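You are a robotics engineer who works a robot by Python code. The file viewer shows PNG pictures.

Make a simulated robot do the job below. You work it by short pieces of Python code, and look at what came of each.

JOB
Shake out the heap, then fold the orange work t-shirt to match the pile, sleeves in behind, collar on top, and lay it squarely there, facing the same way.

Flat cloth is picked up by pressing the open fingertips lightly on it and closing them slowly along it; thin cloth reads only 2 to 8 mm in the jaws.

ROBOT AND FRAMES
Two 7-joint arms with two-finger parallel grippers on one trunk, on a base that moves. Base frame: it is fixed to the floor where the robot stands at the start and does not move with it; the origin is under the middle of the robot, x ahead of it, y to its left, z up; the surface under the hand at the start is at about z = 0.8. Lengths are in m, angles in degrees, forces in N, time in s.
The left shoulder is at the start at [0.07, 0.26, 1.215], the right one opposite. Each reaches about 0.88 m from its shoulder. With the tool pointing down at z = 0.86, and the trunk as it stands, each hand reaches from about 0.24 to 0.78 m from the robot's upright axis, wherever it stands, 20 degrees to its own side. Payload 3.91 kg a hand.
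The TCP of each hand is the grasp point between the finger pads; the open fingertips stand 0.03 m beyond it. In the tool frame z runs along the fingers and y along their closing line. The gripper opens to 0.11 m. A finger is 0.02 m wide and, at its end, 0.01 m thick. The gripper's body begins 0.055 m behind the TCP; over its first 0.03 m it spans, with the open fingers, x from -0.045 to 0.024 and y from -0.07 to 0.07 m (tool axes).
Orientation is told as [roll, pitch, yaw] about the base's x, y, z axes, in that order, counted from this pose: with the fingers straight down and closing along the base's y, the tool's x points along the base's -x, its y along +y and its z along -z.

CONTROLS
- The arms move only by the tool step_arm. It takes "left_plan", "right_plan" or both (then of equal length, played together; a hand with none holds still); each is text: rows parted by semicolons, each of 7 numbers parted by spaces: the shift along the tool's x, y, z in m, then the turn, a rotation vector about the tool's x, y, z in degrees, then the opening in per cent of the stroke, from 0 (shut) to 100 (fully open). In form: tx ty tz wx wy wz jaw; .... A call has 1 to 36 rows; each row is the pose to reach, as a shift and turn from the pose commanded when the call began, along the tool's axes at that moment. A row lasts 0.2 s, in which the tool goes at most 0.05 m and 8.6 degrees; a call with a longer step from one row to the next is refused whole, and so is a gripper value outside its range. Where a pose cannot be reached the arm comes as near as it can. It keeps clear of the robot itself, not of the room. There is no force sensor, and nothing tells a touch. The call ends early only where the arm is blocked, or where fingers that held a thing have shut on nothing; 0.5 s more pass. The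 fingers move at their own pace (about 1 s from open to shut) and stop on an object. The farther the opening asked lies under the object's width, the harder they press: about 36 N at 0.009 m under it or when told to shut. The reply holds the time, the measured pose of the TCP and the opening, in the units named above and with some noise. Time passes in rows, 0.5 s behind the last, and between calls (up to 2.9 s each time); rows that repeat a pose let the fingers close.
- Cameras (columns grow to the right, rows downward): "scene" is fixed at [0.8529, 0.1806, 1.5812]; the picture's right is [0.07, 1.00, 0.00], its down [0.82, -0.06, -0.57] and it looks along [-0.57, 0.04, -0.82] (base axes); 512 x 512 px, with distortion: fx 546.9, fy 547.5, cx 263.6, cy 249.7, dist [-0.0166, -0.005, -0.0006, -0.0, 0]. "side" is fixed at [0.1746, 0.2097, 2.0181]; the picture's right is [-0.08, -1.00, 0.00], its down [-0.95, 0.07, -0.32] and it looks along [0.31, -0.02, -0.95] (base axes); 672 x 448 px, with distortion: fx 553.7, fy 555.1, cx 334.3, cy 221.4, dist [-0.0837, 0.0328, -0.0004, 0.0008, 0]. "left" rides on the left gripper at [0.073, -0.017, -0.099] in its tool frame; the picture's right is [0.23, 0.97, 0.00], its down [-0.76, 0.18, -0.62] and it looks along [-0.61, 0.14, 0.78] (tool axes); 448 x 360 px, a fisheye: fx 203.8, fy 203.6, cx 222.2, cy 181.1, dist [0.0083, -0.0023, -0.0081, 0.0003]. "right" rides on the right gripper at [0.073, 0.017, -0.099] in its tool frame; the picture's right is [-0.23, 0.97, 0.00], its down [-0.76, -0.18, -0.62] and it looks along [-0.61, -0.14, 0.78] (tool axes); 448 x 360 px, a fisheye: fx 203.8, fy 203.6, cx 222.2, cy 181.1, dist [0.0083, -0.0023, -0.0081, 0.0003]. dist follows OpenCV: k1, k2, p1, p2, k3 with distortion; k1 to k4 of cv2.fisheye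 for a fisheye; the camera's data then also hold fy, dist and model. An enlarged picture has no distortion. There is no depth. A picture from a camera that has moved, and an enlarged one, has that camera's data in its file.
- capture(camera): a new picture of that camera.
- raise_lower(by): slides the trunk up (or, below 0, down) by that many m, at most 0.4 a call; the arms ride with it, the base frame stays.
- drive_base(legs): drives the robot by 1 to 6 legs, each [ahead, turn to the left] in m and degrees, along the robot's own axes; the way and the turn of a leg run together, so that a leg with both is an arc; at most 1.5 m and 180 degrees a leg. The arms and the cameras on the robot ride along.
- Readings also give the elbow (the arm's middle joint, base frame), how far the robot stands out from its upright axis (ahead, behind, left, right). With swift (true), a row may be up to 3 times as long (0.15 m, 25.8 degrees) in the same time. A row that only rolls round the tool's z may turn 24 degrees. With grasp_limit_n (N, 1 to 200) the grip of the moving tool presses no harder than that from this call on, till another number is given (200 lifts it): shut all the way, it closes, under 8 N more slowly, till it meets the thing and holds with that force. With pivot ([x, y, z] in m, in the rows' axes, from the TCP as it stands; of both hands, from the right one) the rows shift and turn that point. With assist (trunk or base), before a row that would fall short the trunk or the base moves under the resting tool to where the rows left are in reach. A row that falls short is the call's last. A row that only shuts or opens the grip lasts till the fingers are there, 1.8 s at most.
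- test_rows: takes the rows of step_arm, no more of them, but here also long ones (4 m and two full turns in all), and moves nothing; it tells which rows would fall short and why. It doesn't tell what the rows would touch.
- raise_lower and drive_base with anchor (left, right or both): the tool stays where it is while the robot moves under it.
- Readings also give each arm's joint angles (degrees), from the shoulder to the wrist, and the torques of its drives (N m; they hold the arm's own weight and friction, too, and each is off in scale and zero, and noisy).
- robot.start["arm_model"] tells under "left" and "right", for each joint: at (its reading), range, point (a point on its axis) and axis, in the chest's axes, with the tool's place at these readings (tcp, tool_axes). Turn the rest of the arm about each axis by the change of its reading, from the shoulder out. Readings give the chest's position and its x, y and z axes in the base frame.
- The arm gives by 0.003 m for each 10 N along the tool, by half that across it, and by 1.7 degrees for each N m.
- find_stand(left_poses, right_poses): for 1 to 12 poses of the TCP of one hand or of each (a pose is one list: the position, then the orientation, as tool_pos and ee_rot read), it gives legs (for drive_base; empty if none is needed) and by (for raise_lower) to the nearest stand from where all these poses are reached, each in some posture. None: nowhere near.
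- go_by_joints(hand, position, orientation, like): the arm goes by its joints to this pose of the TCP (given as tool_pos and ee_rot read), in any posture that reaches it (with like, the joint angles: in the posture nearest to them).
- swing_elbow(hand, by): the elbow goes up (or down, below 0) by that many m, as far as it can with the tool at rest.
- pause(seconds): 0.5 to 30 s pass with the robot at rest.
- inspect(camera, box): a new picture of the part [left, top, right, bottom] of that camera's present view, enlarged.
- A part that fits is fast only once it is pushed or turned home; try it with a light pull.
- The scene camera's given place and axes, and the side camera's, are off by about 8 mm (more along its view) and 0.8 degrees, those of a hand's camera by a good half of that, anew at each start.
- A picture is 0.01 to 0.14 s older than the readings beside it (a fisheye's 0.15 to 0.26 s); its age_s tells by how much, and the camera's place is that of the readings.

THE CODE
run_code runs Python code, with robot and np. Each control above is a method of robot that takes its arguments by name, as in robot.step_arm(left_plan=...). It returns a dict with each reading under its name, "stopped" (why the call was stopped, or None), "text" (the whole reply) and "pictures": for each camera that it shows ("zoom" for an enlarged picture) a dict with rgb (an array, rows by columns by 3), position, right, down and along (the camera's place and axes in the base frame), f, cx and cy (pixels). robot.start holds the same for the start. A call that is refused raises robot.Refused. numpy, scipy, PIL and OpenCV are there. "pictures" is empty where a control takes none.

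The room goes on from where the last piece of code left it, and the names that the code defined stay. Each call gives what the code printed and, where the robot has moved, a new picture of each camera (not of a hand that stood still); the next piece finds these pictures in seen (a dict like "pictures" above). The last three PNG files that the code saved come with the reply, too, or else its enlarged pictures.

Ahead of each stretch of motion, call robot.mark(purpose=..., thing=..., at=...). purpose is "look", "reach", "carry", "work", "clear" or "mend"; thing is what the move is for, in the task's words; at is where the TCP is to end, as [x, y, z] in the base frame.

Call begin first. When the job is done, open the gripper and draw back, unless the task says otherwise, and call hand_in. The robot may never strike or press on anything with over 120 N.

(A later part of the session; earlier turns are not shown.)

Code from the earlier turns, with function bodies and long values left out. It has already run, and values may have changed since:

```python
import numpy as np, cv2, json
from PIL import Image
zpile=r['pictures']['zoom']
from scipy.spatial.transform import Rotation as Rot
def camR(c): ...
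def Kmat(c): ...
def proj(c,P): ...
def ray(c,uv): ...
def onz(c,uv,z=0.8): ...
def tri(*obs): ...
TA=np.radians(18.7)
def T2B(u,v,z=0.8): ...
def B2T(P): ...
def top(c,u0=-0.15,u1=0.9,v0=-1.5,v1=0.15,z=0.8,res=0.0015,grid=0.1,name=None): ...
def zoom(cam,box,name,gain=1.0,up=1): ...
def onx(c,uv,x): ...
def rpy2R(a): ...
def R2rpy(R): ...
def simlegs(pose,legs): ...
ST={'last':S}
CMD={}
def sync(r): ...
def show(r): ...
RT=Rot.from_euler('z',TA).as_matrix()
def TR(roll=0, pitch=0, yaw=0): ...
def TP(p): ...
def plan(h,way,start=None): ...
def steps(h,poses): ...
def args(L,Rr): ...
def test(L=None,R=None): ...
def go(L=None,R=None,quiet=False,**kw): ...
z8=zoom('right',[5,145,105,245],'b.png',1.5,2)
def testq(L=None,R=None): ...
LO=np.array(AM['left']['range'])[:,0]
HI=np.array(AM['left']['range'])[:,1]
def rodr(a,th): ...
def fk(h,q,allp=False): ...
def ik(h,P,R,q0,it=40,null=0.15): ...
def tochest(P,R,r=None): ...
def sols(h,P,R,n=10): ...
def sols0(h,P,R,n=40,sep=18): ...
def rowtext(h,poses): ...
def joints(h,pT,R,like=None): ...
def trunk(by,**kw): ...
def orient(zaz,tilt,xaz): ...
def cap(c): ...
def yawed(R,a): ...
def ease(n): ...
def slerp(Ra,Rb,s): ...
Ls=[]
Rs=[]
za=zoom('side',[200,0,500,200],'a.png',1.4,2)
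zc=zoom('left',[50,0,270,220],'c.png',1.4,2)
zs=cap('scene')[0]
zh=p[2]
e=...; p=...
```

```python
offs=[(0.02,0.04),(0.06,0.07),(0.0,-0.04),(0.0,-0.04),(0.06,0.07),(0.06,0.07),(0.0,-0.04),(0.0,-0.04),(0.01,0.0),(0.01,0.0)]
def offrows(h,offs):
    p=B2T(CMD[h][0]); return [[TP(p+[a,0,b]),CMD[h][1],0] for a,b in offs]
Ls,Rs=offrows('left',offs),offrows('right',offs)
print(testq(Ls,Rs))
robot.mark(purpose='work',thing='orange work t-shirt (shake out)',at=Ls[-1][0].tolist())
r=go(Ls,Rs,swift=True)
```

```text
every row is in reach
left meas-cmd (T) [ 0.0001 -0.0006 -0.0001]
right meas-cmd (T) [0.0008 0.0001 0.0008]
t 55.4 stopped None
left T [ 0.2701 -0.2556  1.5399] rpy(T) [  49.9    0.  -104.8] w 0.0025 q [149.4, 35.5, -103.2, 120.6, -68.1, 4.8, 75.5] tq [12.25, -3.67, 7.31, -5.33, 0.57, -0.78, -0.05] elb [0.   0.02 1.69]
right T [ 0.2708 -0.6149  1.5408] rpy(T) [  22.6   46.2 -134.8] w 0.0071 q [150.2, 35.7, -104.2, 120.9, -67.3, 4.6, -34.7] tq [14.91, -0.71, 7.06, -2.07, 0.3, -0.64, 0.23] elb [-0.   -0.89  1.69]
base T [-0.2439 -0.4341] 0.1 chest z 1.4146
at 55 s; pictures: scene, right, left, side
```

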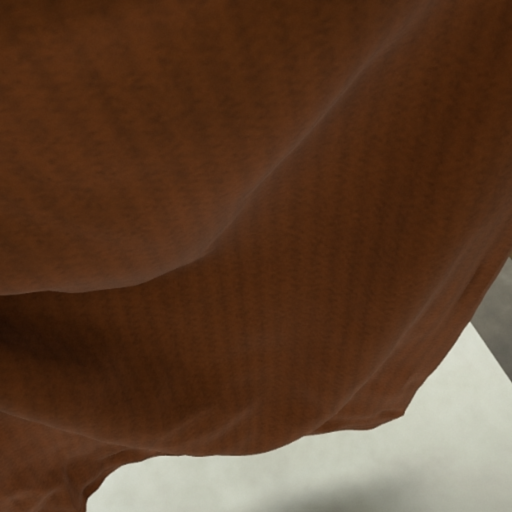

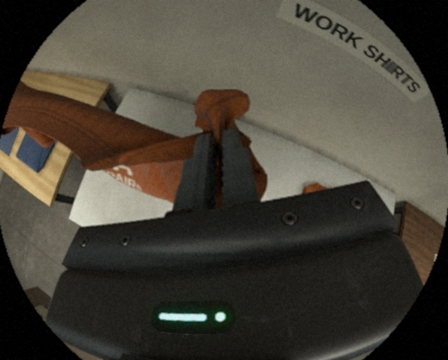

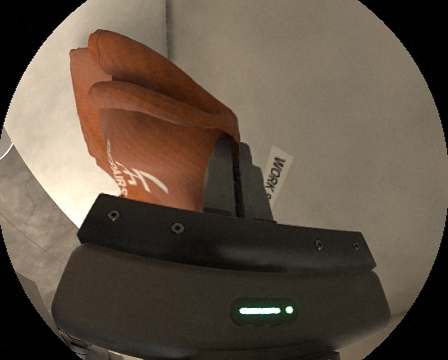

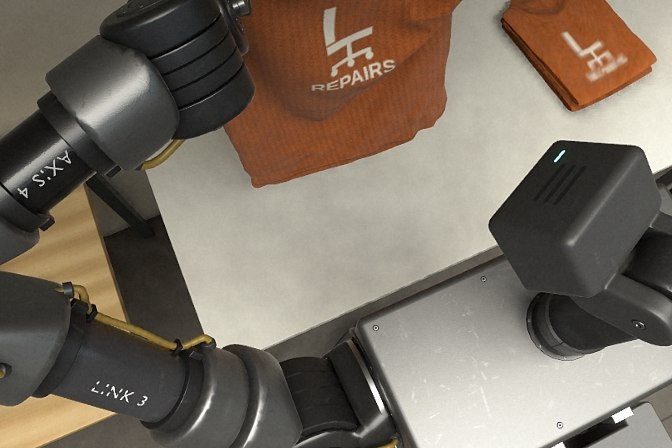

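```python
def chestpose(u,v,hd,z):
    return T2B(u,v,z), Rot.from_euler('z',np.degrees(TA)+hd,degrees=True).as_matrix()
def curbase():
    r=ST['last']; c=B2T(r['chest position']); C=np.array(r['chest axes'])
    return np.array([c[0],c[1],np.degrees(np.arctan2(C[0,1],C[0,0])-TA),c[2]])
def virt(poses,base):
    """poses as seen from another stand, put in front of the robot as it stands (for test_rows only)"""
    c1,R1=chestpose(*base); c0,R0_=chestpose(*curbase())
    return [[c0+R0_@R1.T@(P-c1),R0_@R1.T@R,J] for P,R,J in poses]
def ikb(h,pT,R,base,q0):
    c1,R1=chestpose(*base); q,e,a,pts=ik(h,R1.T@(TP(pT)-c1),R1.T@R,q0,40,0.2)
    return q,e,a,np.minimum(q-LO,HI-q).min(),pts
QN={'left':[100,20,-110,90,-55,0,0],'right':[100,20,-110,90,-55,0,0]}
def best(h,pT,base,xaz,tilts=(0,20,40,60,80),azs=range(-120,121,30),n=4):
    out=[]
    for t in tilts:
        for az in (azs if t else [0]):
            q,e,a,m,pts=ikb(h,pT,orient(az,t,xaz),base,QN[h])
            if e<0.002 and a<1: out.append((round(min(m,q[3]-25)),az,t))
    return sorted(out,reverse=True)[:n]
print(curbase())
ub,vb,zc_=-0.21,-0.445,1.325
for hd,pts in ((-38,[(-0.89,1.45),(-0.7,1.31),(-0.52,1.14)]),(-25,[(-0.89,1.45),(-0.52,1.14),(-0.42,1.05)]),(0,[(-0.56,1.18),(-0.42,1.05),(-0.3,0.92)]),(10,[(-0.52,1.14),(-0.42,1.05),(-0.22,0.85)])):
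    for v,z in pts:
        print(hd,v,z,'L',best('left',(0.48,v,z),(ub,vb,hd,zc_),-15),'R',best('right',(0.12,v,z),(ub,vb,hd,zc_),-55))
```

```text
[-0.2395 -0.4361  0.168   1.4146]
-38 -0.89 1.45 L [(40, -60, 80), (26, -30, 80), (19, -90, 80), (12, -60, 60)] R [(47, 60, 80), (33, 30, 60), (32, 60, 60), (30, 30, 80)]
-38 -0.7 1.31 L [(53, -90, 80), (39, -90, 60), (37, -60, 80), (33, -60, 60)] R [(42, 90, 80), (37, 90, 60), (31, 90, 40), (30, 120, 60)]
-38 -0.52 1.14 L [(46, -90, 80), (46, -120, 80), (44, -90, 60), (33, -120, 60)] R [(34, 90, 80), (30, 90, 60), (23, 90, 40), (21, 60, 40)]
-25 -0.89 1.45 L [(12, -60, 80), (1, -30, 80)] R [(40, 60, 80), (27, 90, 80), (27, 60, 60), (25, 30, 60)]
-25 -0.52 1.14 L [(58, -90, 80), (50, -90, 60), (38, -60, 80), (38, -60, 60)] R [(37, 120, 80), (35, 120, 60), (30, 120, 40), (25, 90, 80)]
-25 -0.42 1.05 L [(56, -90, 60), (54, -90, 80), (43, -60, 80), (40, -60, 40)] R [(35, 90, 80), (30, 90, 60), (23, 120, 80), (22, 60, 80)]
0 -0.56 1.18 L [(36, -60, 80), (31, -60, 60), (30, -30, 80), (25, -30, 60)] R [(18, 120, 80), (15, -120, 20), (13, 120, 60), (13, -120, 40)]
0 -0.42 1.05 L [(49, -60, 80), (48, -60, 60), (46, -30, 80), (46, -30, 60)] R [(34, 120, 80), (27, 120, 60), (23, 120, 40), (21, 120, 20)]
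0 -0.3 0.92 L [(54, -30, 60), (50, -30, 40), (46, -30, 80), (42, 0, 40)] R [(40, 90, 80), (37, 90, 60), (37, 60, 80), (33, 60, 60)]
10 -0.52 1.14 L [(25, -60, 80), (22, -30, 80), (20, -60, 60), (18, -30, 60)] R [(16, -120, 40), (13, 120, 80), (11, -120, 20), (9, -90, 40)]
10 -0.42 1.05 L [(33, -30, 80), (33, -60, 80), (31, -30, 60), (31, -60, 60)] R [(26, 120, 80), (18, 120, 60), (15, 0, 0), (14, -120, 20)]
10 -0.22 0.85 L [(33, 0, 60), (28, 0, 40), (26, -30, 60), (22, -30, 40)] R [(33, 90, 80), (33, 90, 60), (28, 60, 80), (28, 60, 60)]
at 55 s; pictures: none, as the robot has not moved
```

```python
def pinch(h,d=0.02):
    p,R,j=CMD[h]; return B2T(p+d*R[:,2])
def frompinch(pT,R,J,d=0.02): return [TP(pT)-d*R[:,2],R,J]
def pplan(h,way,start=None,d=0.02):
    p,R,j=start or CMD[h]
    out=plan(h,way,start=[p+d*R[:,2],R,j])
    return [[P-d*RR[:,2],RR,J] for P,RR,J in out]
print(pinch('left'),pinch('right'),np.linalg.norm(pinch('left')-pinch('right')))
SEP=0.352; UN=0.115; UF=UN+SEP
def phase1(sL,sR,n0=13):
    pl=B2T(sL[0]+0.02*sL[1][:,2]); pr=B2T(sR[0]+0.02*sR[1][:,2]); d=pl-pr; a0=np.arctan2(d[1],d[0])
    RLa,RRa=orient(-60,75,-15),orient(45,60,-50); Ls=[];Rs=[]
    for s in ease(n0):
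        R_=pr+(np.array([UN,-0.885,1.455])-pr)*s; a=a0*(1-s)
        L_=R_+np.array([SEP*np.cos(a),SEP*np.sin(a),d[2]*(1-s)])
        Ls.append(frompinch(L_,slerp(sL[1],RLa,s),0)); Rs.append(frompinch(R_,slerp(sR[1],RRa,s),0))
    kn=[(2,-0.875,1.43),(5,-0.79,1.385),(11,-0.62,1.245),(17,-0.46,1.095)]
    RLb,RRb=orient(-62,58,-10),orient(90,30,-55)
    L2=pplan('left',[(t,(UF,v,z),slerp(RLa,RLb,t/17),0) for t,v,z in kn],start=Ls[-1])
    R2=pplan('right',[(t,(UN,v,z),slerp(RRa,RRb,t/17),0) for t,v,z in kn],start=Rs[-1])
    return Ls+L2,Rs+R2
def phase2(sL,sR):
    kn=[(5,-0.345,0.985),(10,-0.245,0.875),(14,-0.20,0.835)]
    RLc,RRc=orient(-45,45,-10),orient(80,12,-55)
    return (pplan('left',[(t,(UF,v,z),slerp(sL[1],RLc,t/14),0) for t,v,z in kn],start=sL),
            pplan('right',[(t,(UN,v,z),slerp(sR[1],RRc,t/14),0) for t,v,z in kn],start=sR))
b1=(-0.206,-0.446,-32,1.325); b2=(-0.206,-0.446,14,1.325)
def ride(pose,base):
    c1,R1=chestpose(*base); c0,R0_=chestpose(*curbase()); return [c1+R1@R0_.T@(pose[0]-c0),R1@R0_.T@pose[1],pose[2]]
sL,sR=ride(CMD['left'],b1),ride(CMD['right'],b1); print(B2T(sL[0]),B2T(sR[0]))
L1,R1=phase1(sL,sR); L2,R2=phase2(L1[-1],R1[-1])
print(testq(virt(L1,b1),virt(R1,b1)))
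bm=(-0.206,-0.446,-9,1.325)
print(testq(virt(L1[4::4]+[L1[-1]],b1)+virt([L1[-1]],bm)+virt([L1[-1]]+L2,b2),virt(R1[4::4]+[R1[-1]],b1)+virt([R1[-1]],bm)+virt([R1[-1]]+R2,b2)))
```

```text
[ 0.2848 -0.259   1.5271] [ 0.2848 -0.611   1.5271] 0.35206932434903415
[ 0.3217 -0.5639  1.4504] [ 0.13   -0.8686  1.4504]
every row is in reach
right hand would fall short: row 10, 11, 12 (row 10: joint 4 at its end (1 is at the shoulder); short by 0.072 m and 14.0 degrees; another posture of the arm reaches the last pose; with assist the robot looks for a place from which the rows are in reach)
at 59 s; pictures: scene, side
```

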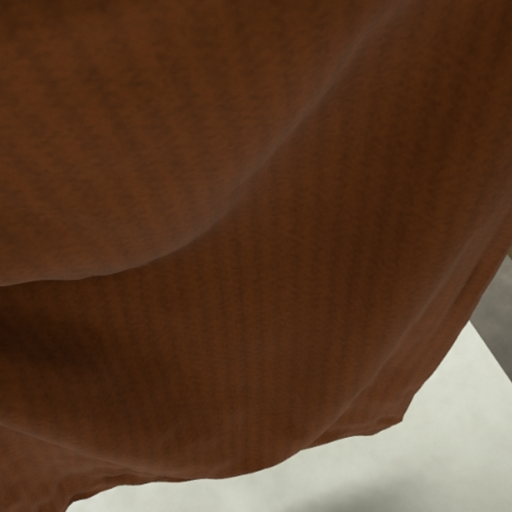

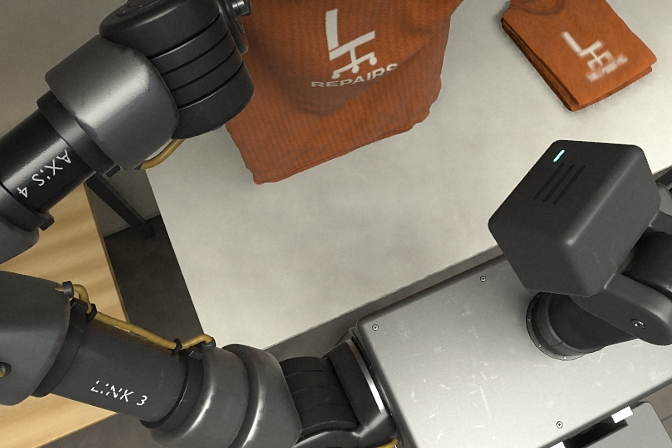

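```python
def phase1(sL,sR,n0=13,vend=-0.40):
    pl=B2T(sL[0]+0.02*sL[1][:,2]); pr=B2T(sR[0]+0.02*sR[1][:,2]); d=pl-pr; a0=np.arctan2(d[1],d[0])
    RLa,RRa=orient(-58,77,-15),orient(45,60,-50); Ls=[];Rs=[]
    for s in ease(n0):
        R_=pr+(np.array([UN,-0.885,1.455])-pr)*s; a=a0*(1-s)
        L_=R_+np.array([SEP*np.cos(a),SEP*np.sin(a),d[2]*(1-s)])
        Ls.append(frompinch(L_,slerp(sL[1],RLa,s),0)); Rs.append(frompinch(R_,slerp(sR[1],RRa,s),0))
    kn=[(2,-0.875,1.43),(5,-0.79,1.385),(11,-0.62,1.245),(19,vend,1.035+(-0.40-vend))]
    RLb,RRb=orient(-55,55,-10),orient(95,28,-55)
    L2=pplan('left',[(t,(UF,v,z),slerp(RLa,RLb,t/19),0) for t,v,z in kn],start=Ls[-1])
    R2=pplan('right',[(t,(UN,v,z),slerp(RRa,RRb,t/19),0) for t,v,z in kn],start=Rs[-1])
    return Ls+L2,Rs+R2
def phase2(sL,sR):
    kn=[(4,-0.315,0.95),(8,-0.24,0.87),(12,-0.20,0.835)]
    RLc,RRc=orient(-40,47,-10),orient(80,12,-55)
    return (pplan('left',[(t,(UF,v,z),slerp(sL[1],RLc,t/12),0) for t,v,z in kn],start=sL),
            pplan('right',[(t,(UN,v,z),slerp(sR[1],RRc,t/12),0) for t,v,z in kn],start=sR))
UN=0.125; UF=UN+SEP
for ub,vb,h1,h2 in ((-0.2395,-0.436,-30,12),(-0.22,-0.441,-28,10)):
    b1=(ub,vb,h1,1.325); b2=(ub,vb,h2,1.325); bm=(ub,vb,(h1+h2)/2,1.325)
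    sL,sR=ride(CMD['left'],b1),ride(CMD['right'],b1)
    L1,R1=phase1(sL,sR); L2,R2=phase2(L1[-1],R1[-1])
    print(testq(virt(L1,b1),virt(R1,b1)))
    print(testq(virt(L1[4::4]+[L1[-1]],b1)+virt([L1[-1]],bm)+virt([L1[-1]]+L2,b2),virt(R1[4::4]+[R1[-1]],b1)+virt([R1[-1]],bm)+virt([R1[-1]]+R2,b2)))
```

```text
every row is in reach
every row is in reach
every row is in reach
every row is in reach
at 60 s; pictures: scene, side
```

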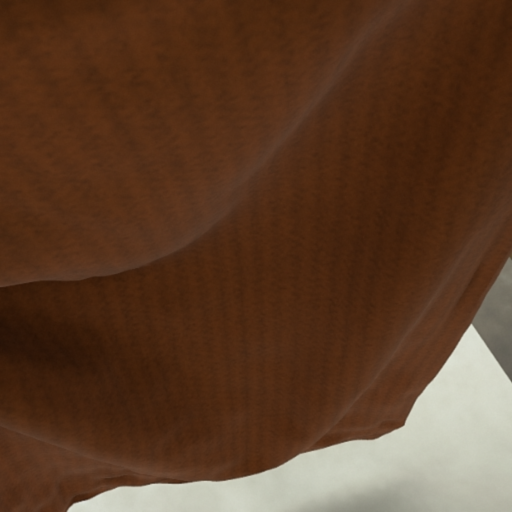

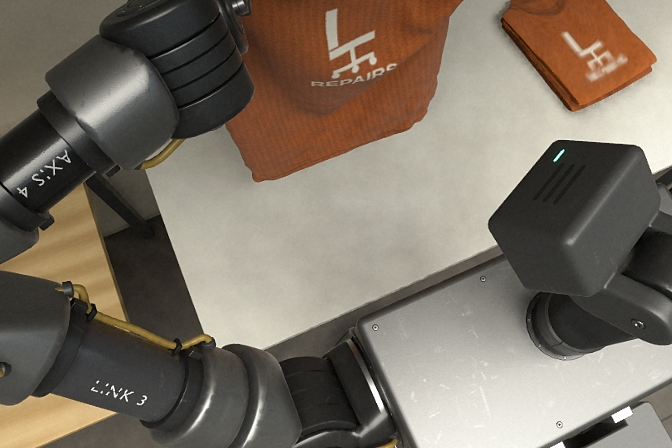

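```python
def drive(legs,**kw):
    r=robot.drive_base(legs=legs,**kw); sync(r); show(r); return r
UN=0.14; UF=UN+SEP
robot.mark(purpose='carry',thing='orange work t-shirt (lay it flat, face down)',at=TP((UF,-0.20,0.85)).tolist())
r=drive([[0.03,-29]])
r=trunk(-0.09)
L1,R1=phase1(CMD['left'],CMD['right'])
print(steps('left',L1),steps('right',R1)); tx=testq(L1,R1); print(tx)
if 'every' in tx: r=go(L1,R1)
```

```text
t 62.1 stopped None
left T [ 0.3218 -0.536   1.5397] rpy(T) [  49.9   -0.1 -134.7] w 0.0025 q [149.2, 35.9, -103.1, 120.5, -67.9, 4.9, 74.9] tq [12.22, -3.94, 7.57, -5.56, 0.53, -0.67, -0.14] elb [ 0.22 -0.16  1.69]
right T [ 0.1454 -0.8492  1.541 ] rpy(T) [  22.5   46.2 -164.4] w 0.0071 q [150.2, 35.7, -104.1, 120.9, -67.5, 4.7, -34.5] tq [14.81, -0.21, 6.8, -2.63, 0.29, -0.47, 0.21] elb [-0.23 -0.96  1.69]
base T [-0.21   -0.4452] -28.9 chest z 1.4146
t 63.9 stopped None
left T [ 0.3214 -0.5363  1.4504] rpy(T) [  49.9   -0.1 -134.7] w 0.0025 q [149.2, 35.8, -103.1, 120.4, -67.9, 4.9, 74.9] tq [11.8, -3.63, 7.37, -5.22, 0.59, -0.76, -0.07] elb [ 0.22 -0.16  1.6 ]
right T [ 0.1452 -0.8489  1.4519] rpy(T) [  22.5   46.3 -164.4] w 0.0071 q [150.3, 35.6, -104.2, 120.8, -67.3, 4.8, -34.5] tq [15.07, -0.06, 6.65, -2.08, 0.52, -0.61, 0.25] elb [-0.23 -0.96  1.6 ]
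base T [-0.21   -0.4452] -28.9 chest z 1.3249
(np.float64(0.038358011101301534), np.float64(5.793514514097041)) (np.float64(0.03884083200283239), np.float64(8.706811291088439))
every row is in reach
Traceback (most recent call last):
  File "code38", line 10, in <module>
    if 'every' in tx: r=go(L1,R1)
                        ~~^^^^^^^
  File "code8", line 38, in go
    r=robot.step_arm(**args(L,R),**kw); ST['last']=r
Refused: row 7 steps farther than a row can; nothing moved
at 64 s; pictures: scene, right, left, side
```

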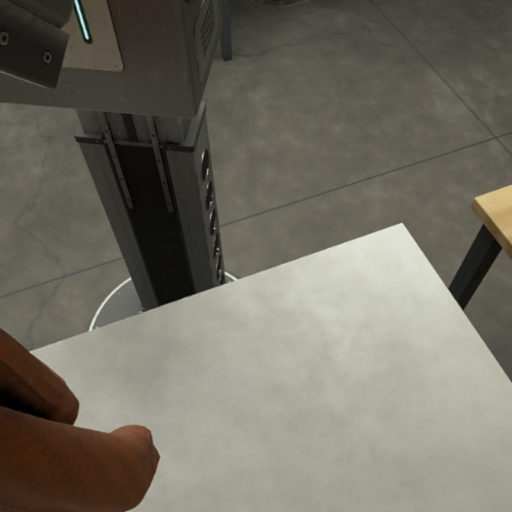

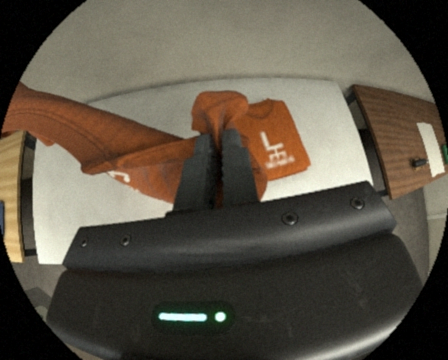

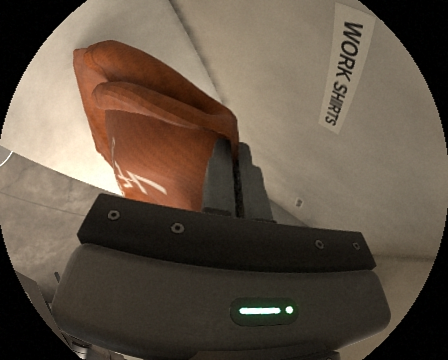

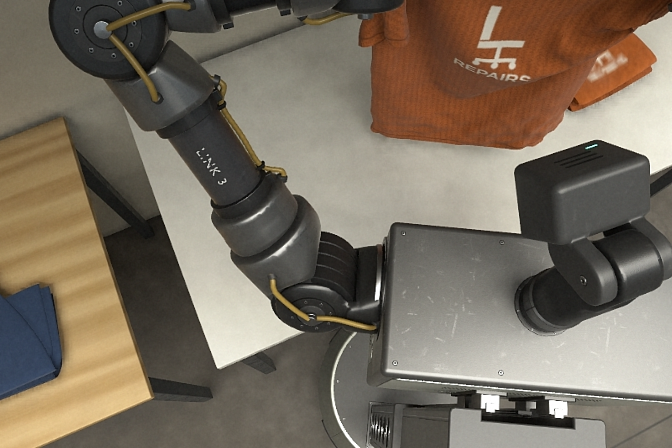

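```python
zp2=zoom('right',[225,85,330,190],'a.png',1.4,2)
L1,R1=phase1(CMD['left'],CMD['right'],n0=14)
print(steps('left',L1),steps('right',R1))
r=go(L1,R1)
```

```text
(np.float64(0.038358011101301534), np.float64(5.364082148285563)) (np.float64(0.03884083200283239), np.float64(8.061436784420987))
left meas-cmd (T) [-0.0004  0.0012 -0.0016]
right meas-cmd (T) [-0.0007  0.     -0.001 ]
t 74.0 stopped None
left T [ 0.4822 -0.3853  1.0449] rpy(T) [  45.1   35.3 -174.8] w 0.0025 q [92.5, 71.0, -122.6, 109.9, -5.1, -14.0, -46.5] tq [14.13, -0.53, 10.63, 0.63, 2.03, 0.08, -0.08] elb [ 0.28 -0.02  1.31]
right T [ 0.1402 -0.4093  1.0517] rpy(T) [-14.9 -24.  128.1] w 0.0067 q [95.8, -16.8, -104.1, 100.0, -45.6, 6.0, 54.6] tq [19.51, 3.43, 10.65, 2.26, 1.45, 0.29, 0.18] elb [ 0.1  -0.76  1.35]
base T [-0.21   -0.4452] -28.9 chest z 1.3241
at 74 s; pictures: scene, right, left, side, a.png
```

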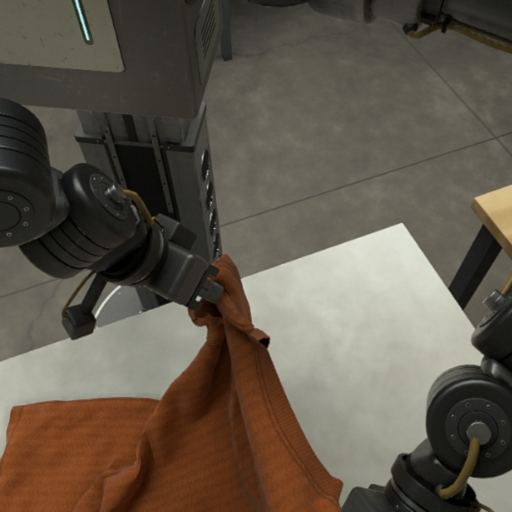

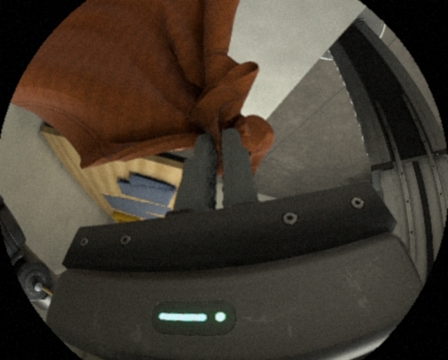

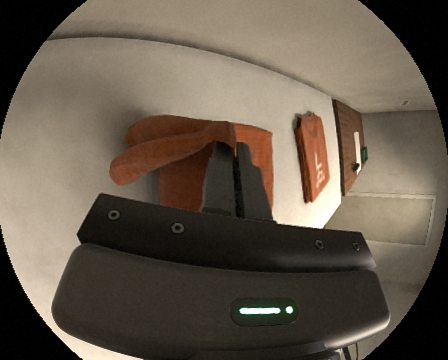

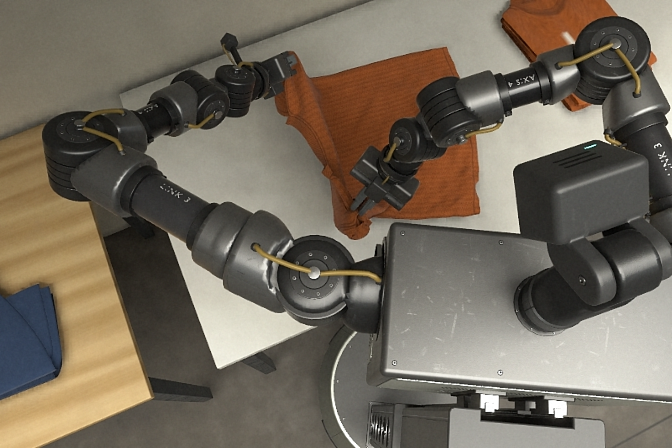

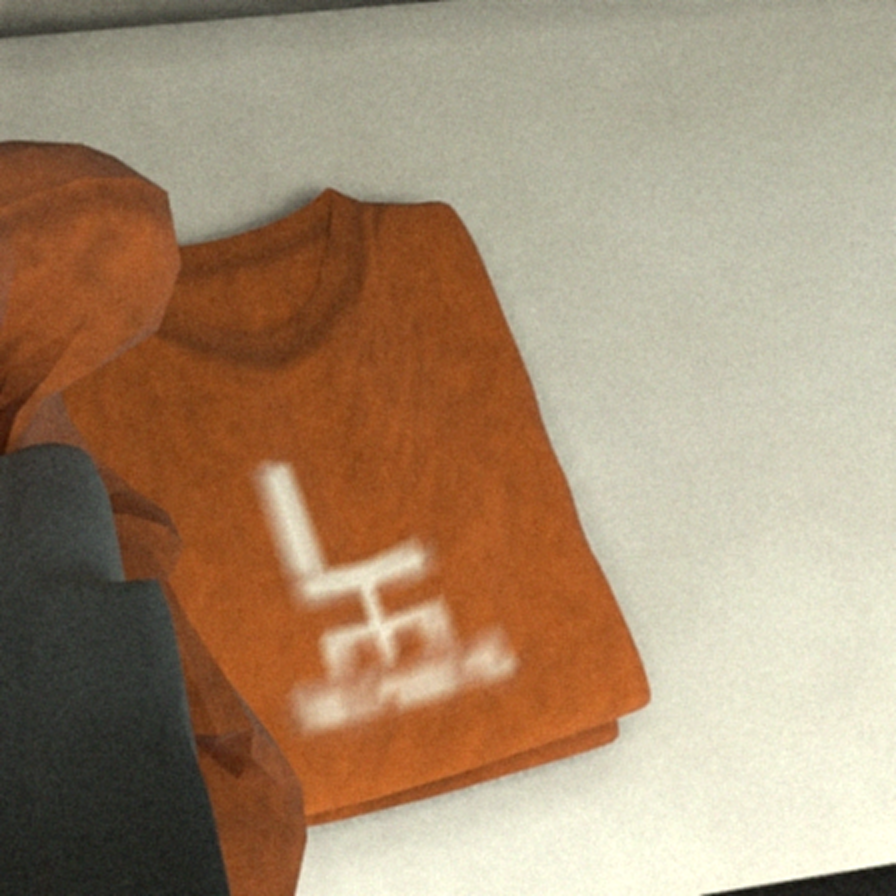

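```python
za=zoom('side',[240,30,510,250],'t0.png',1.4,2)
top(za,u0=-0.05,u1=0.75,v0=-1.0,v1=-0.1,z=0.803,res=0.001,name='t1.png',grid=0.05)
zb=zoom('left',[95,80,295,240],'b.png',1.4,2)
zc=zoom('scene',[130,235,360,470],'c.png',1.8,1.7)
```

```text
at 77 s; pictures: t1.png, b.png, c.png
```

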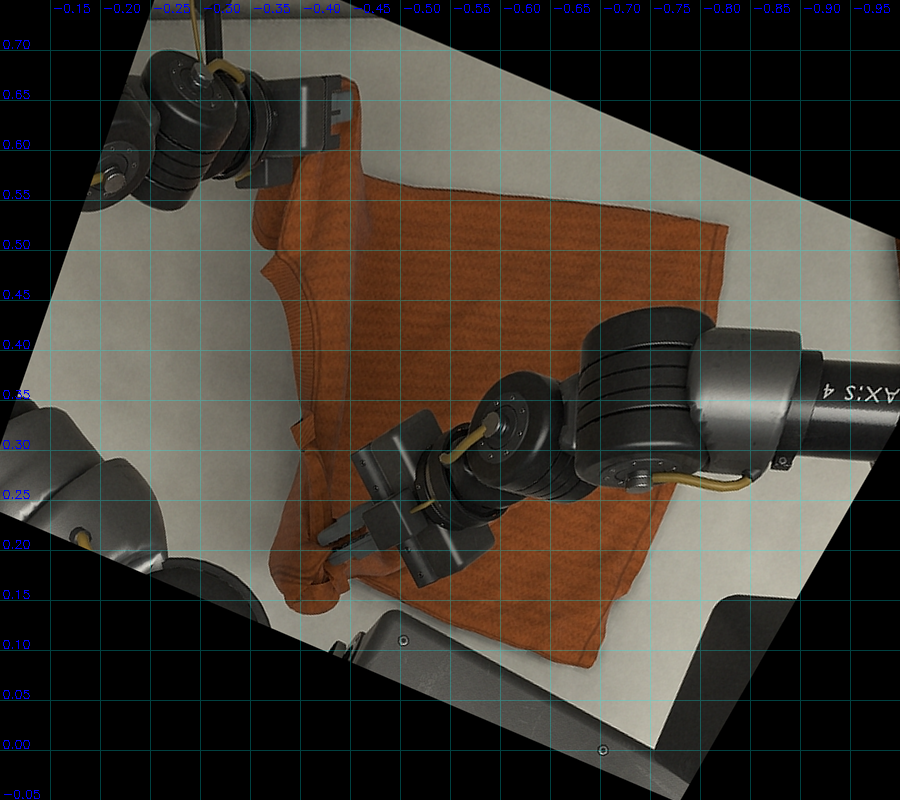

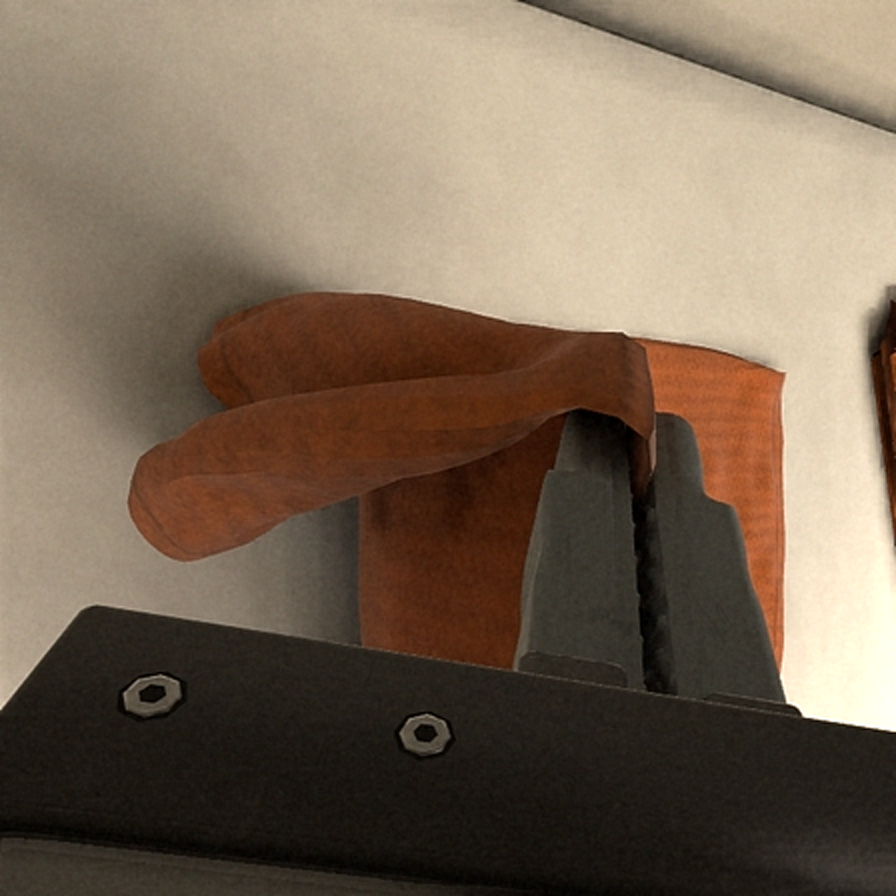

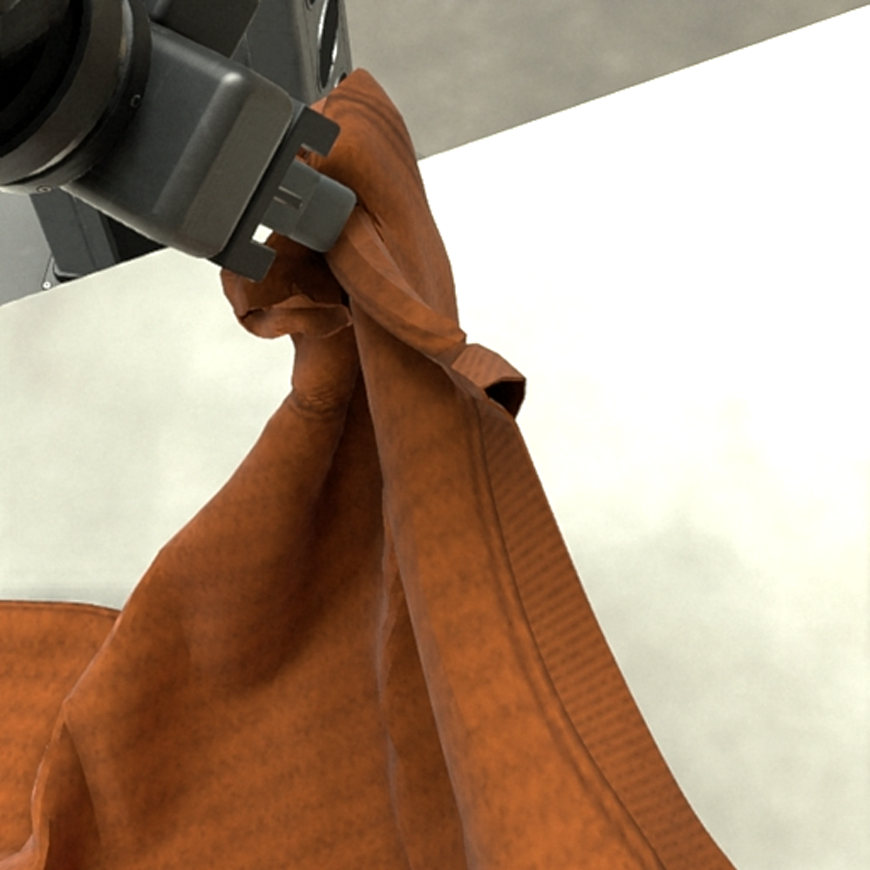

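```python
pl=pinch('left'); Ls=[];Rs=[]
RLh=orient(-40,68,15); RRg=orient(32,78,32)
for s in ease(19):
    L_=pl+(np.array([0.39,-0.70,1.555])-pl)*s
    az=np.radians(180+32*s); el=np.radians(-70*s**1.2); D=SEP-0.012*min(1,4*s)
    R_=L_+D*np.array([np.cos(el)*np.cos(az),np.cos(el)*np.sin(az),np.sin(el)])
    Ls.append(frompinch(L_,slerp(CMD['left'][1],RLh,s),0)); Rs.append(frompinch(R_,slerp(CMD['right'][1],RRg,s),0))
pe=B2T(Rs[-1][0]); zd=RT.T@RRg[:,2]; print(pe)
rel=plan('right',[(2,None,None,45),(4,pe-0.03*zd,None,75),(7,pe-0.13*zd+[0,0,-0.03],None,75)],start=Rs[-1])
print(steps('left',Ls),steps('right',Rs+rel),testq(Ls,Rs+rel))
```

```text
[ 0.2748 -0.772   1.2397]
(np.float64(0.03991865597547684), np.float64(1.6577275175181314)) (np.float64(0.04060711499275967), np.float64(7.857813324146852)) every row is in reach
at 77 s; pictures: scene, side
```

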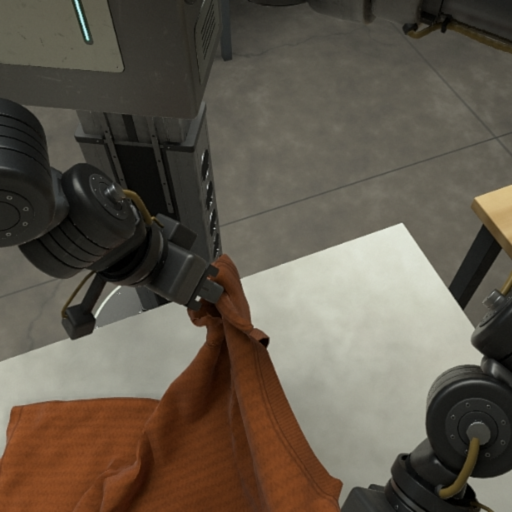

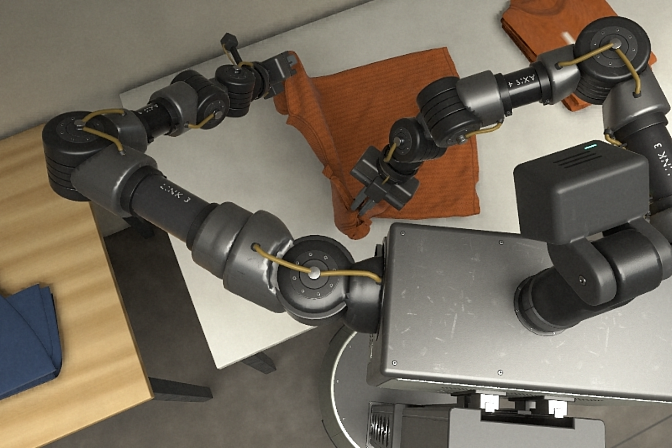

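```python
robot.mark(purpose='mend',thing='orange work t-shirt (free the bunched sleeve, regrip the shoulder)',at=Ls[-1][0].tolist())
r=go(Ls,Rs+rel)
```

```text
left meas-cmd (T) [-0.0005 -0.0001 -0.0003]
right meas-cmd (T) [-0.0012 -0.0005 -0.0005]
t 83.4 stopped None
left T [ 0.3753 -0.6881  1.5622] rpy(T) [  63.8   32.1 -144.7] w 0.0025 q [143.4, 15.1, -101.3, 87.0, -64.6, -9.6, 30.5] tq [17.66, 1.92, 8.08, -5.44, 1.11, -0.97, -0.03] elb [ 0.21 -0.3   1.62]
right T [ 0.1658 -0.8399  1.2362] rpy(T) [  -0.6   77.9 -148.6] w 0.0821 q [87.6, 63.5, -94.2, 126.3, -7.5, -2.4, -94.1] tq [17.74, 2.38, 10.87, 2.91, 2.69, 0.28, 0.17] elb [-0.26 -1.08  1.31]
base T [-0.21   -0.4452] -28.9 chest z 1.3232
at 83 s; pictures: scene, right, left, side
```

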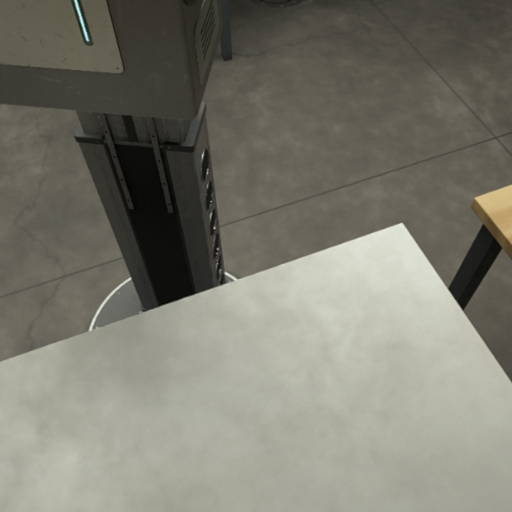

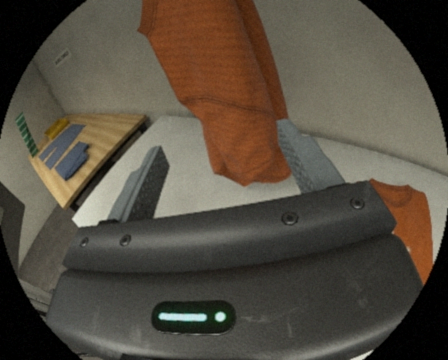

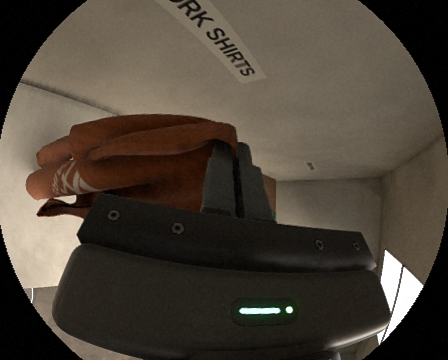

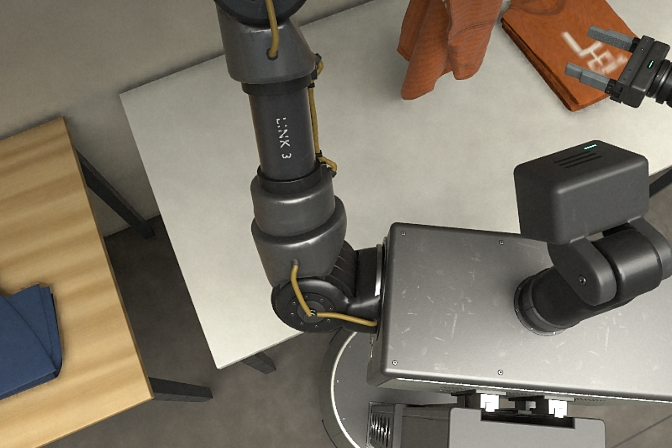

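```python
za=zoom('right',[115,0,305,190],'a.png',1.5,2)
zb=zoom('side',[380,0,530,100],'b.png',1.5,2)
zc=zoom('left',[10,100,160,250],'c.png',1.6,2)
```

```text
at 86 s; pictures: a.png, b.png, c.png
```

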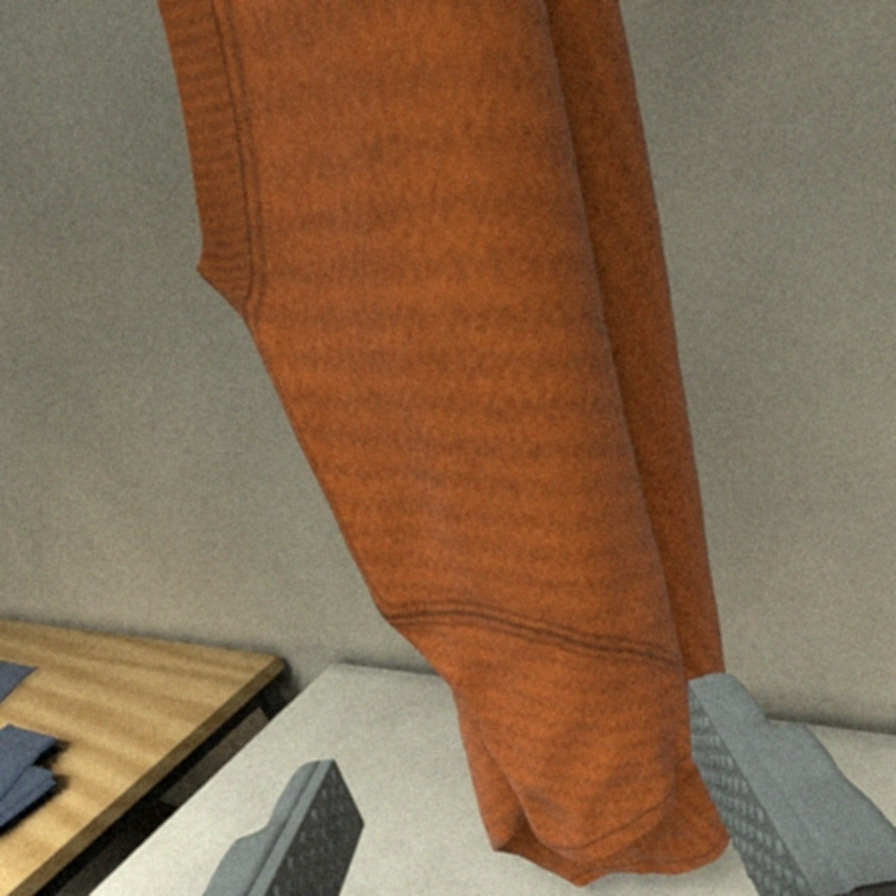

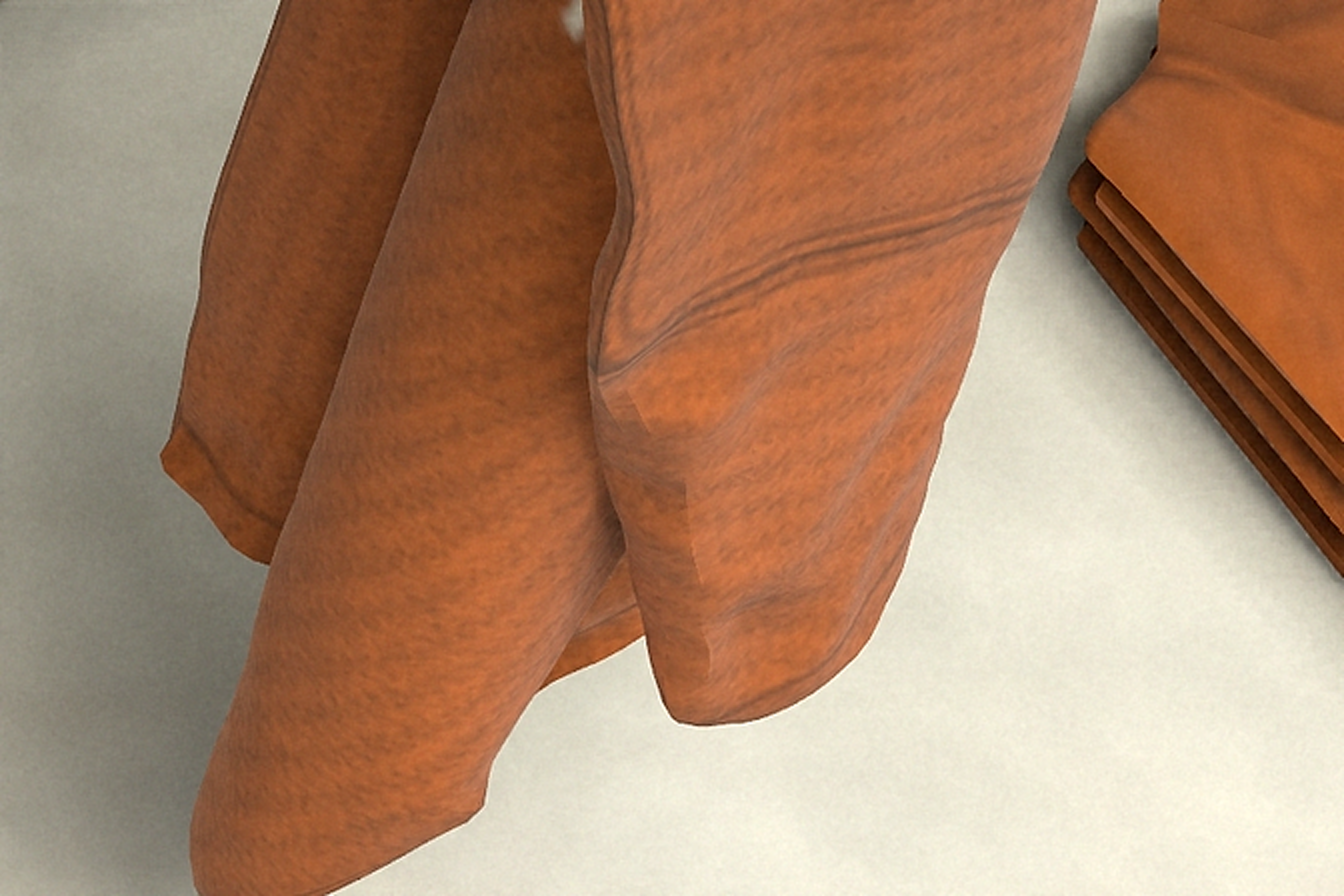

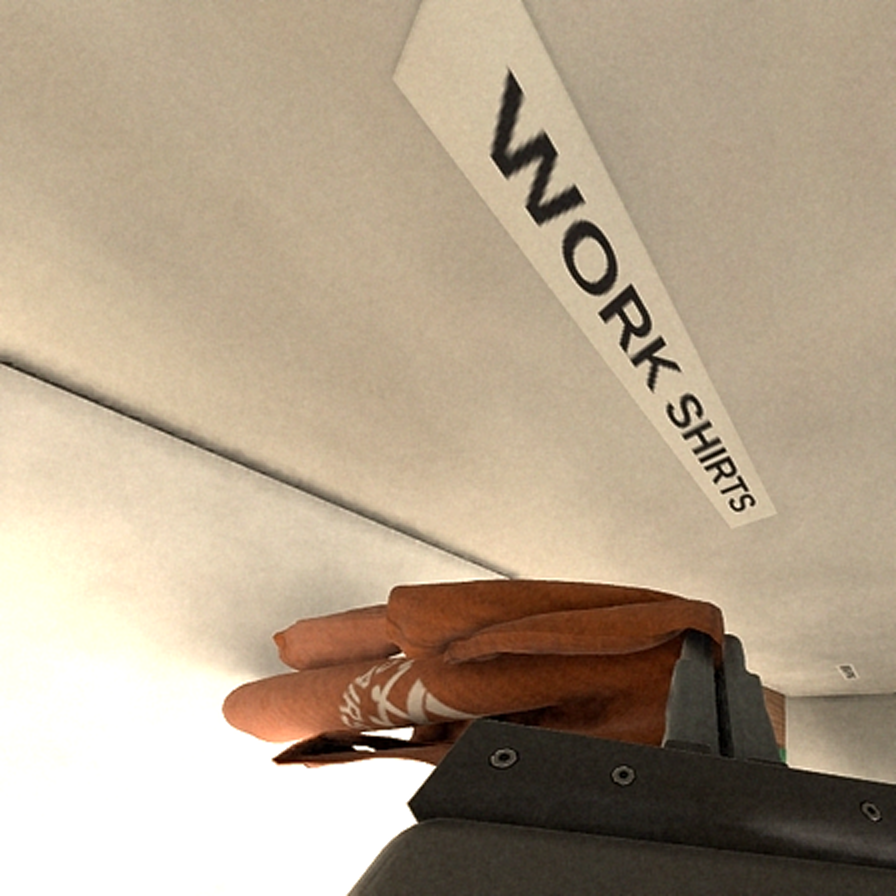

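```python
ps,e=tri((za,(385/2,618/2)),(zb,(598/2,372/2))); print('shoulder',B2T(ps),e)
pc,e=tri((za,(198/2,268/2)),(zc,(274/2,760/2))); print('collar tip',B2T(pc),e)
pa,e=tri((za,(540/2,632/2)),(zb,(830/2,245/2))); print('armhole',B2T(pa),e)
pk,e=tri((za,(560/2,852/2)),(zb,(700/2,722/2))); print('cuff',B2T(pk),e)
print(pinch('left'))
```

```text
shoulder [ 0.3226 -0.647   1.1782] [0.003359186530275499, 0.0033591865302753494]
collar tip [ 0.3353 -0.6199  1.3238] [0.0027872699944233824, 0.002787269994423459]
armhole [ 0.3499 -0.7235  1.1549] [0.0075105033147728475, 0.0075105033147728215]
cuff [ 0.3286 -0.7178  0.9945] [0.0028476048545900043, 0.002847604854590032]
[ 0.39  -0.7    1.555]
at 86 s; pictures: none, as the robot has not moved
```

```python
for a,tz in ((55,-12),(65,-5)):
    RRg=orient(tz,80,tz); zd=RT.T@RRg[:,2]
    c=np.array([0.39,-0.67]); off=Rot.from_euler('z',a,degrees=True).apply([-0.067,0.053,0])[:2]
    tgt=np.r_[c+off,1.205]; print(tgt)
    Ls=pplan('left',[(2,(0.39,-0.697,1.555),yawed(CMD['left'][1],5),0),(10,(0.39,-0.673,1.555),yawed(CMD['left'][1],a-5),0),(12,(0.39,-0.67,1.555),yawed(CMD['left'][1],a),0)])
    Rs=plan('right',[(12,tgt-0.11*zd,RRg,75)])
    Rs2=plan('right',[(4,tgt,RRg,75)],start=Rs[-1])
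    print(steps('left',Ls),steps('right',Rs),testq(Ls,Rs+Rs2))
```

```text
[ 0.3082 -0.6945  1.205 ]
(np.float64(0.0018361623312558202), np.float64(5.625000000000008)) (np.float64(0.014295309202873604), np.float64(3.6702647654954212)) left hand would fall short: row 9, 10, 11, 12, 13, 14, 15, 16 (row 9: the arm would meet the robot's body; short by 0.001 m and 3.0 degrees; no clear posture reaches the last pose from here; it does with the tool turned by [-3.0, -5.0, -14.0] degrees about the base axes; with assist the robot looks for a place from which the rows are in reach)
[ 0.3137 -0.7083  1.205 ]
(np.float64(0.0014086654799246208), np.float64(6.875000000000009)) (np.float64(0.012190615306506938), np.float64(3.0876771365173843)) left hand would fall short: row 8, 9, 10, 11, 12, 13, 14, 15, 16 (row 8: the arm would meet the robot's body; short by 0.001 m and 6.0 degrees; no clear posture reaches the last pose from here; it does with the tool turned by [-4.0, -11.0, -27.0] degrees about the base axes; with assist the robot looks for a place from which the rows are in reach)
at 86 s; pictures: scene, side
```

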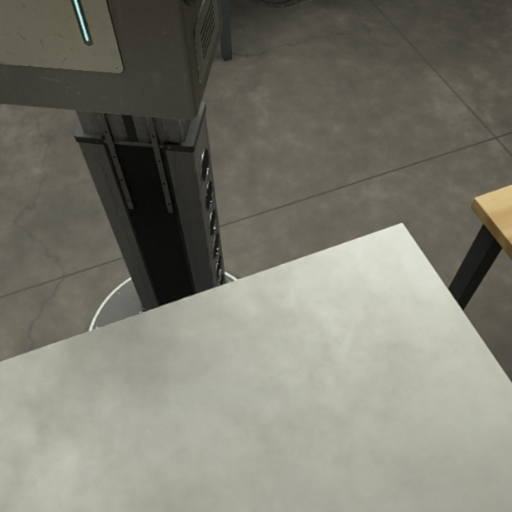

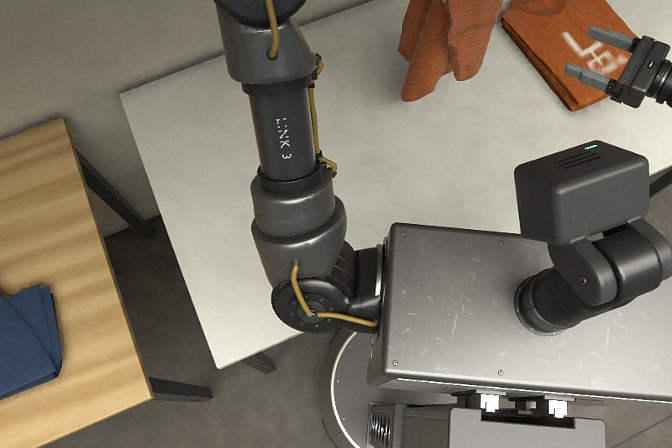

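```python
for a,tz,c in ((50,-12,(0.36,-0.60)),(45,-15,(0.37,-0.62)),(40,-20,(0.38,-0.65))):
    RRg=orient(tz,80,tz); zd=RT.T@RRg[:,2]
    c=np.array(c); off=Rot.from_euler('z',a,degrees=True).apply([-0.067,0.053,0])[:2]
    tgt=np.r_[c+off,1.205]; print(a,tgt)
    pl=pinch('left'); Ls=[frompinch(pl+(np.r_[c,1.555]-pl)*s,yawed(CMD['left'][1],a*s),0) for s in ease(12)]
    Rs=plan('right',[(12,tgt-0.09*zd,RRg,75)])
    Rs2=plan('right',[(4,tgt,RRg,75)],start=Rs[-1])
    print(testq(Ls,Rs+Rs2), B2T(Ls[-1][0]+Ls[-1][1]@np.array([0.073,-0.017,-0.099])))
```

```text
50 [ 0.2763 -0.6173  1.205 ]
right hand would fall short: row 7, 12 (row 7: joint 4 at its end (1 is at the shoulder); short by 0.01 m and 2.0 degrees; another posture of the arm reaches the last pose; with assist the robot looks for a place from which the rows are in reach) [ 0.2496 -0.5488  1.6255]
45 [ 0.2851 -0.6299  1.205 ]
right hand would fall short: row 12 (row 12: joint 6 at its end (1 is at the shoulder); short by 0.009 m and 2.0 degrees; another posture of the arm reaches the last pose; with assist the robot looks for a place from which the rows are in reach) [ 0.2645 -0.5594  1.6255]
40 [ 0.2946 -0.6525  1.205 ]
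right hand would fall short: row 12 (row 12: joint 6 at its end (1 is at the shoulder); short by 0.014 m and 3.0 degrees; another posture of the arm reaches the last pose; with assist the robot looks for a place from which the rows are in reach) [ 0.2801 -0.5805  1.6255]
at 86 s; pictures: scene, side
```

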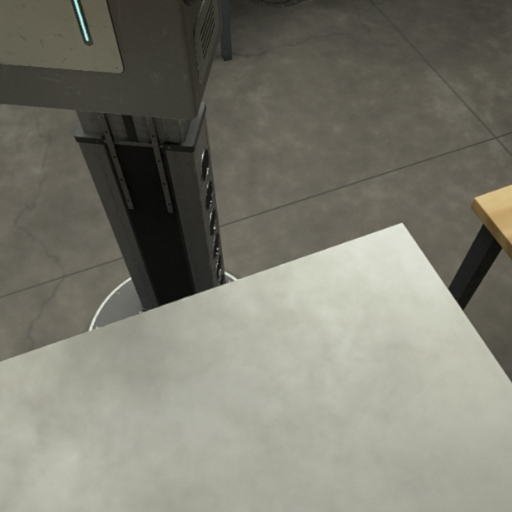

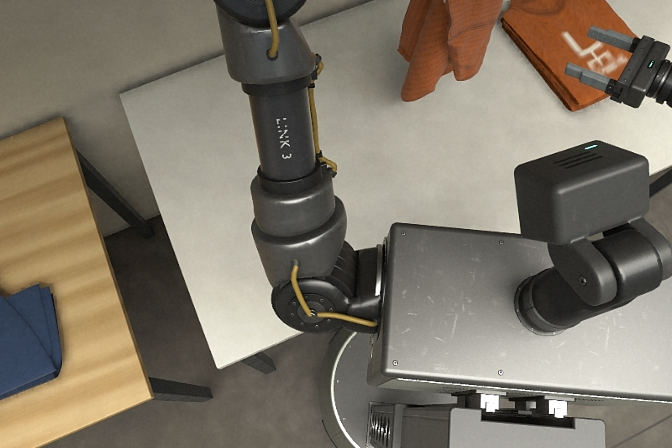

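```python
a,tz,c=52,-5,np.array((0.41,-0.61))
RRg=orient(tz,78,tz); zd=RT.T@RRg[:,2]
off=Rot.from_euler('z',a,degrees=True).apply([-0.067,0.053,0])[:2]
tgt=np.r_[c+off,1.205]; print(a,tgt)
pl=pinch('left'); Ls=[frompinch(pl+(np.r_[c,1.555]-pl)*s,yawed(CMD['left'][1],a*s),0) for s in ease(12)]
Rs=plan('right',[(12,tgt-0.10*zd,RRg,85)])
Rs2=plan('right',[(4,tgt,RRg,75)],start=Rs[-1])
tx=testq(Ls,Rs+Rs2); print(tx,steps('left',Ls))
if 'every' in tx:
    robot.mark(purpose='reach',thing='free shoulder of the orange work t-shirt',at=TP(tgt).tolist())
    r=go(Ls,Rs)
```

```text
52 [ 0.327  -0.6302  1.205 ]
every row is in reach (np.float64(0.00781325145846915), np.float64(5.386574074074076))
left meas-cmd (T) [ 0.0008  0.0003 -0.0008]
right meas-cmd (T) [-0.0005 -0.0003 -0.0009]
t 90.0 stopped None
left T [ 0.3927 -0.6136  1.5617] rpy(T) [ 63.9  32.2 -92.4] w 0.0025 q [153.4, -14.8, -136.9, 66.7, -84.7, 13.4, 60.4] tq [15.46, 9.2, 1.89, -6.12, 0.0, -1.07, -0.03] elb [ 0.08 -0.44  1.64]
right T [ 0.2291 -0.622   1.2249] rpy(T) [  -0.3   77.8 -185.3] w 0.0943 q [103.0, 1.7, -124.4, 132.3, 39.7, -98.6, -93.4] tq [21.41, 2.87, 8.75, 2.61, 1.22, 0.25, 0.17] elb [ 0.06 -0.87  1.39]
base T [-0.21   -0.4452] -28.9 chest z 1.3244
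at 90 s; pictures: scene, right, left, side
```

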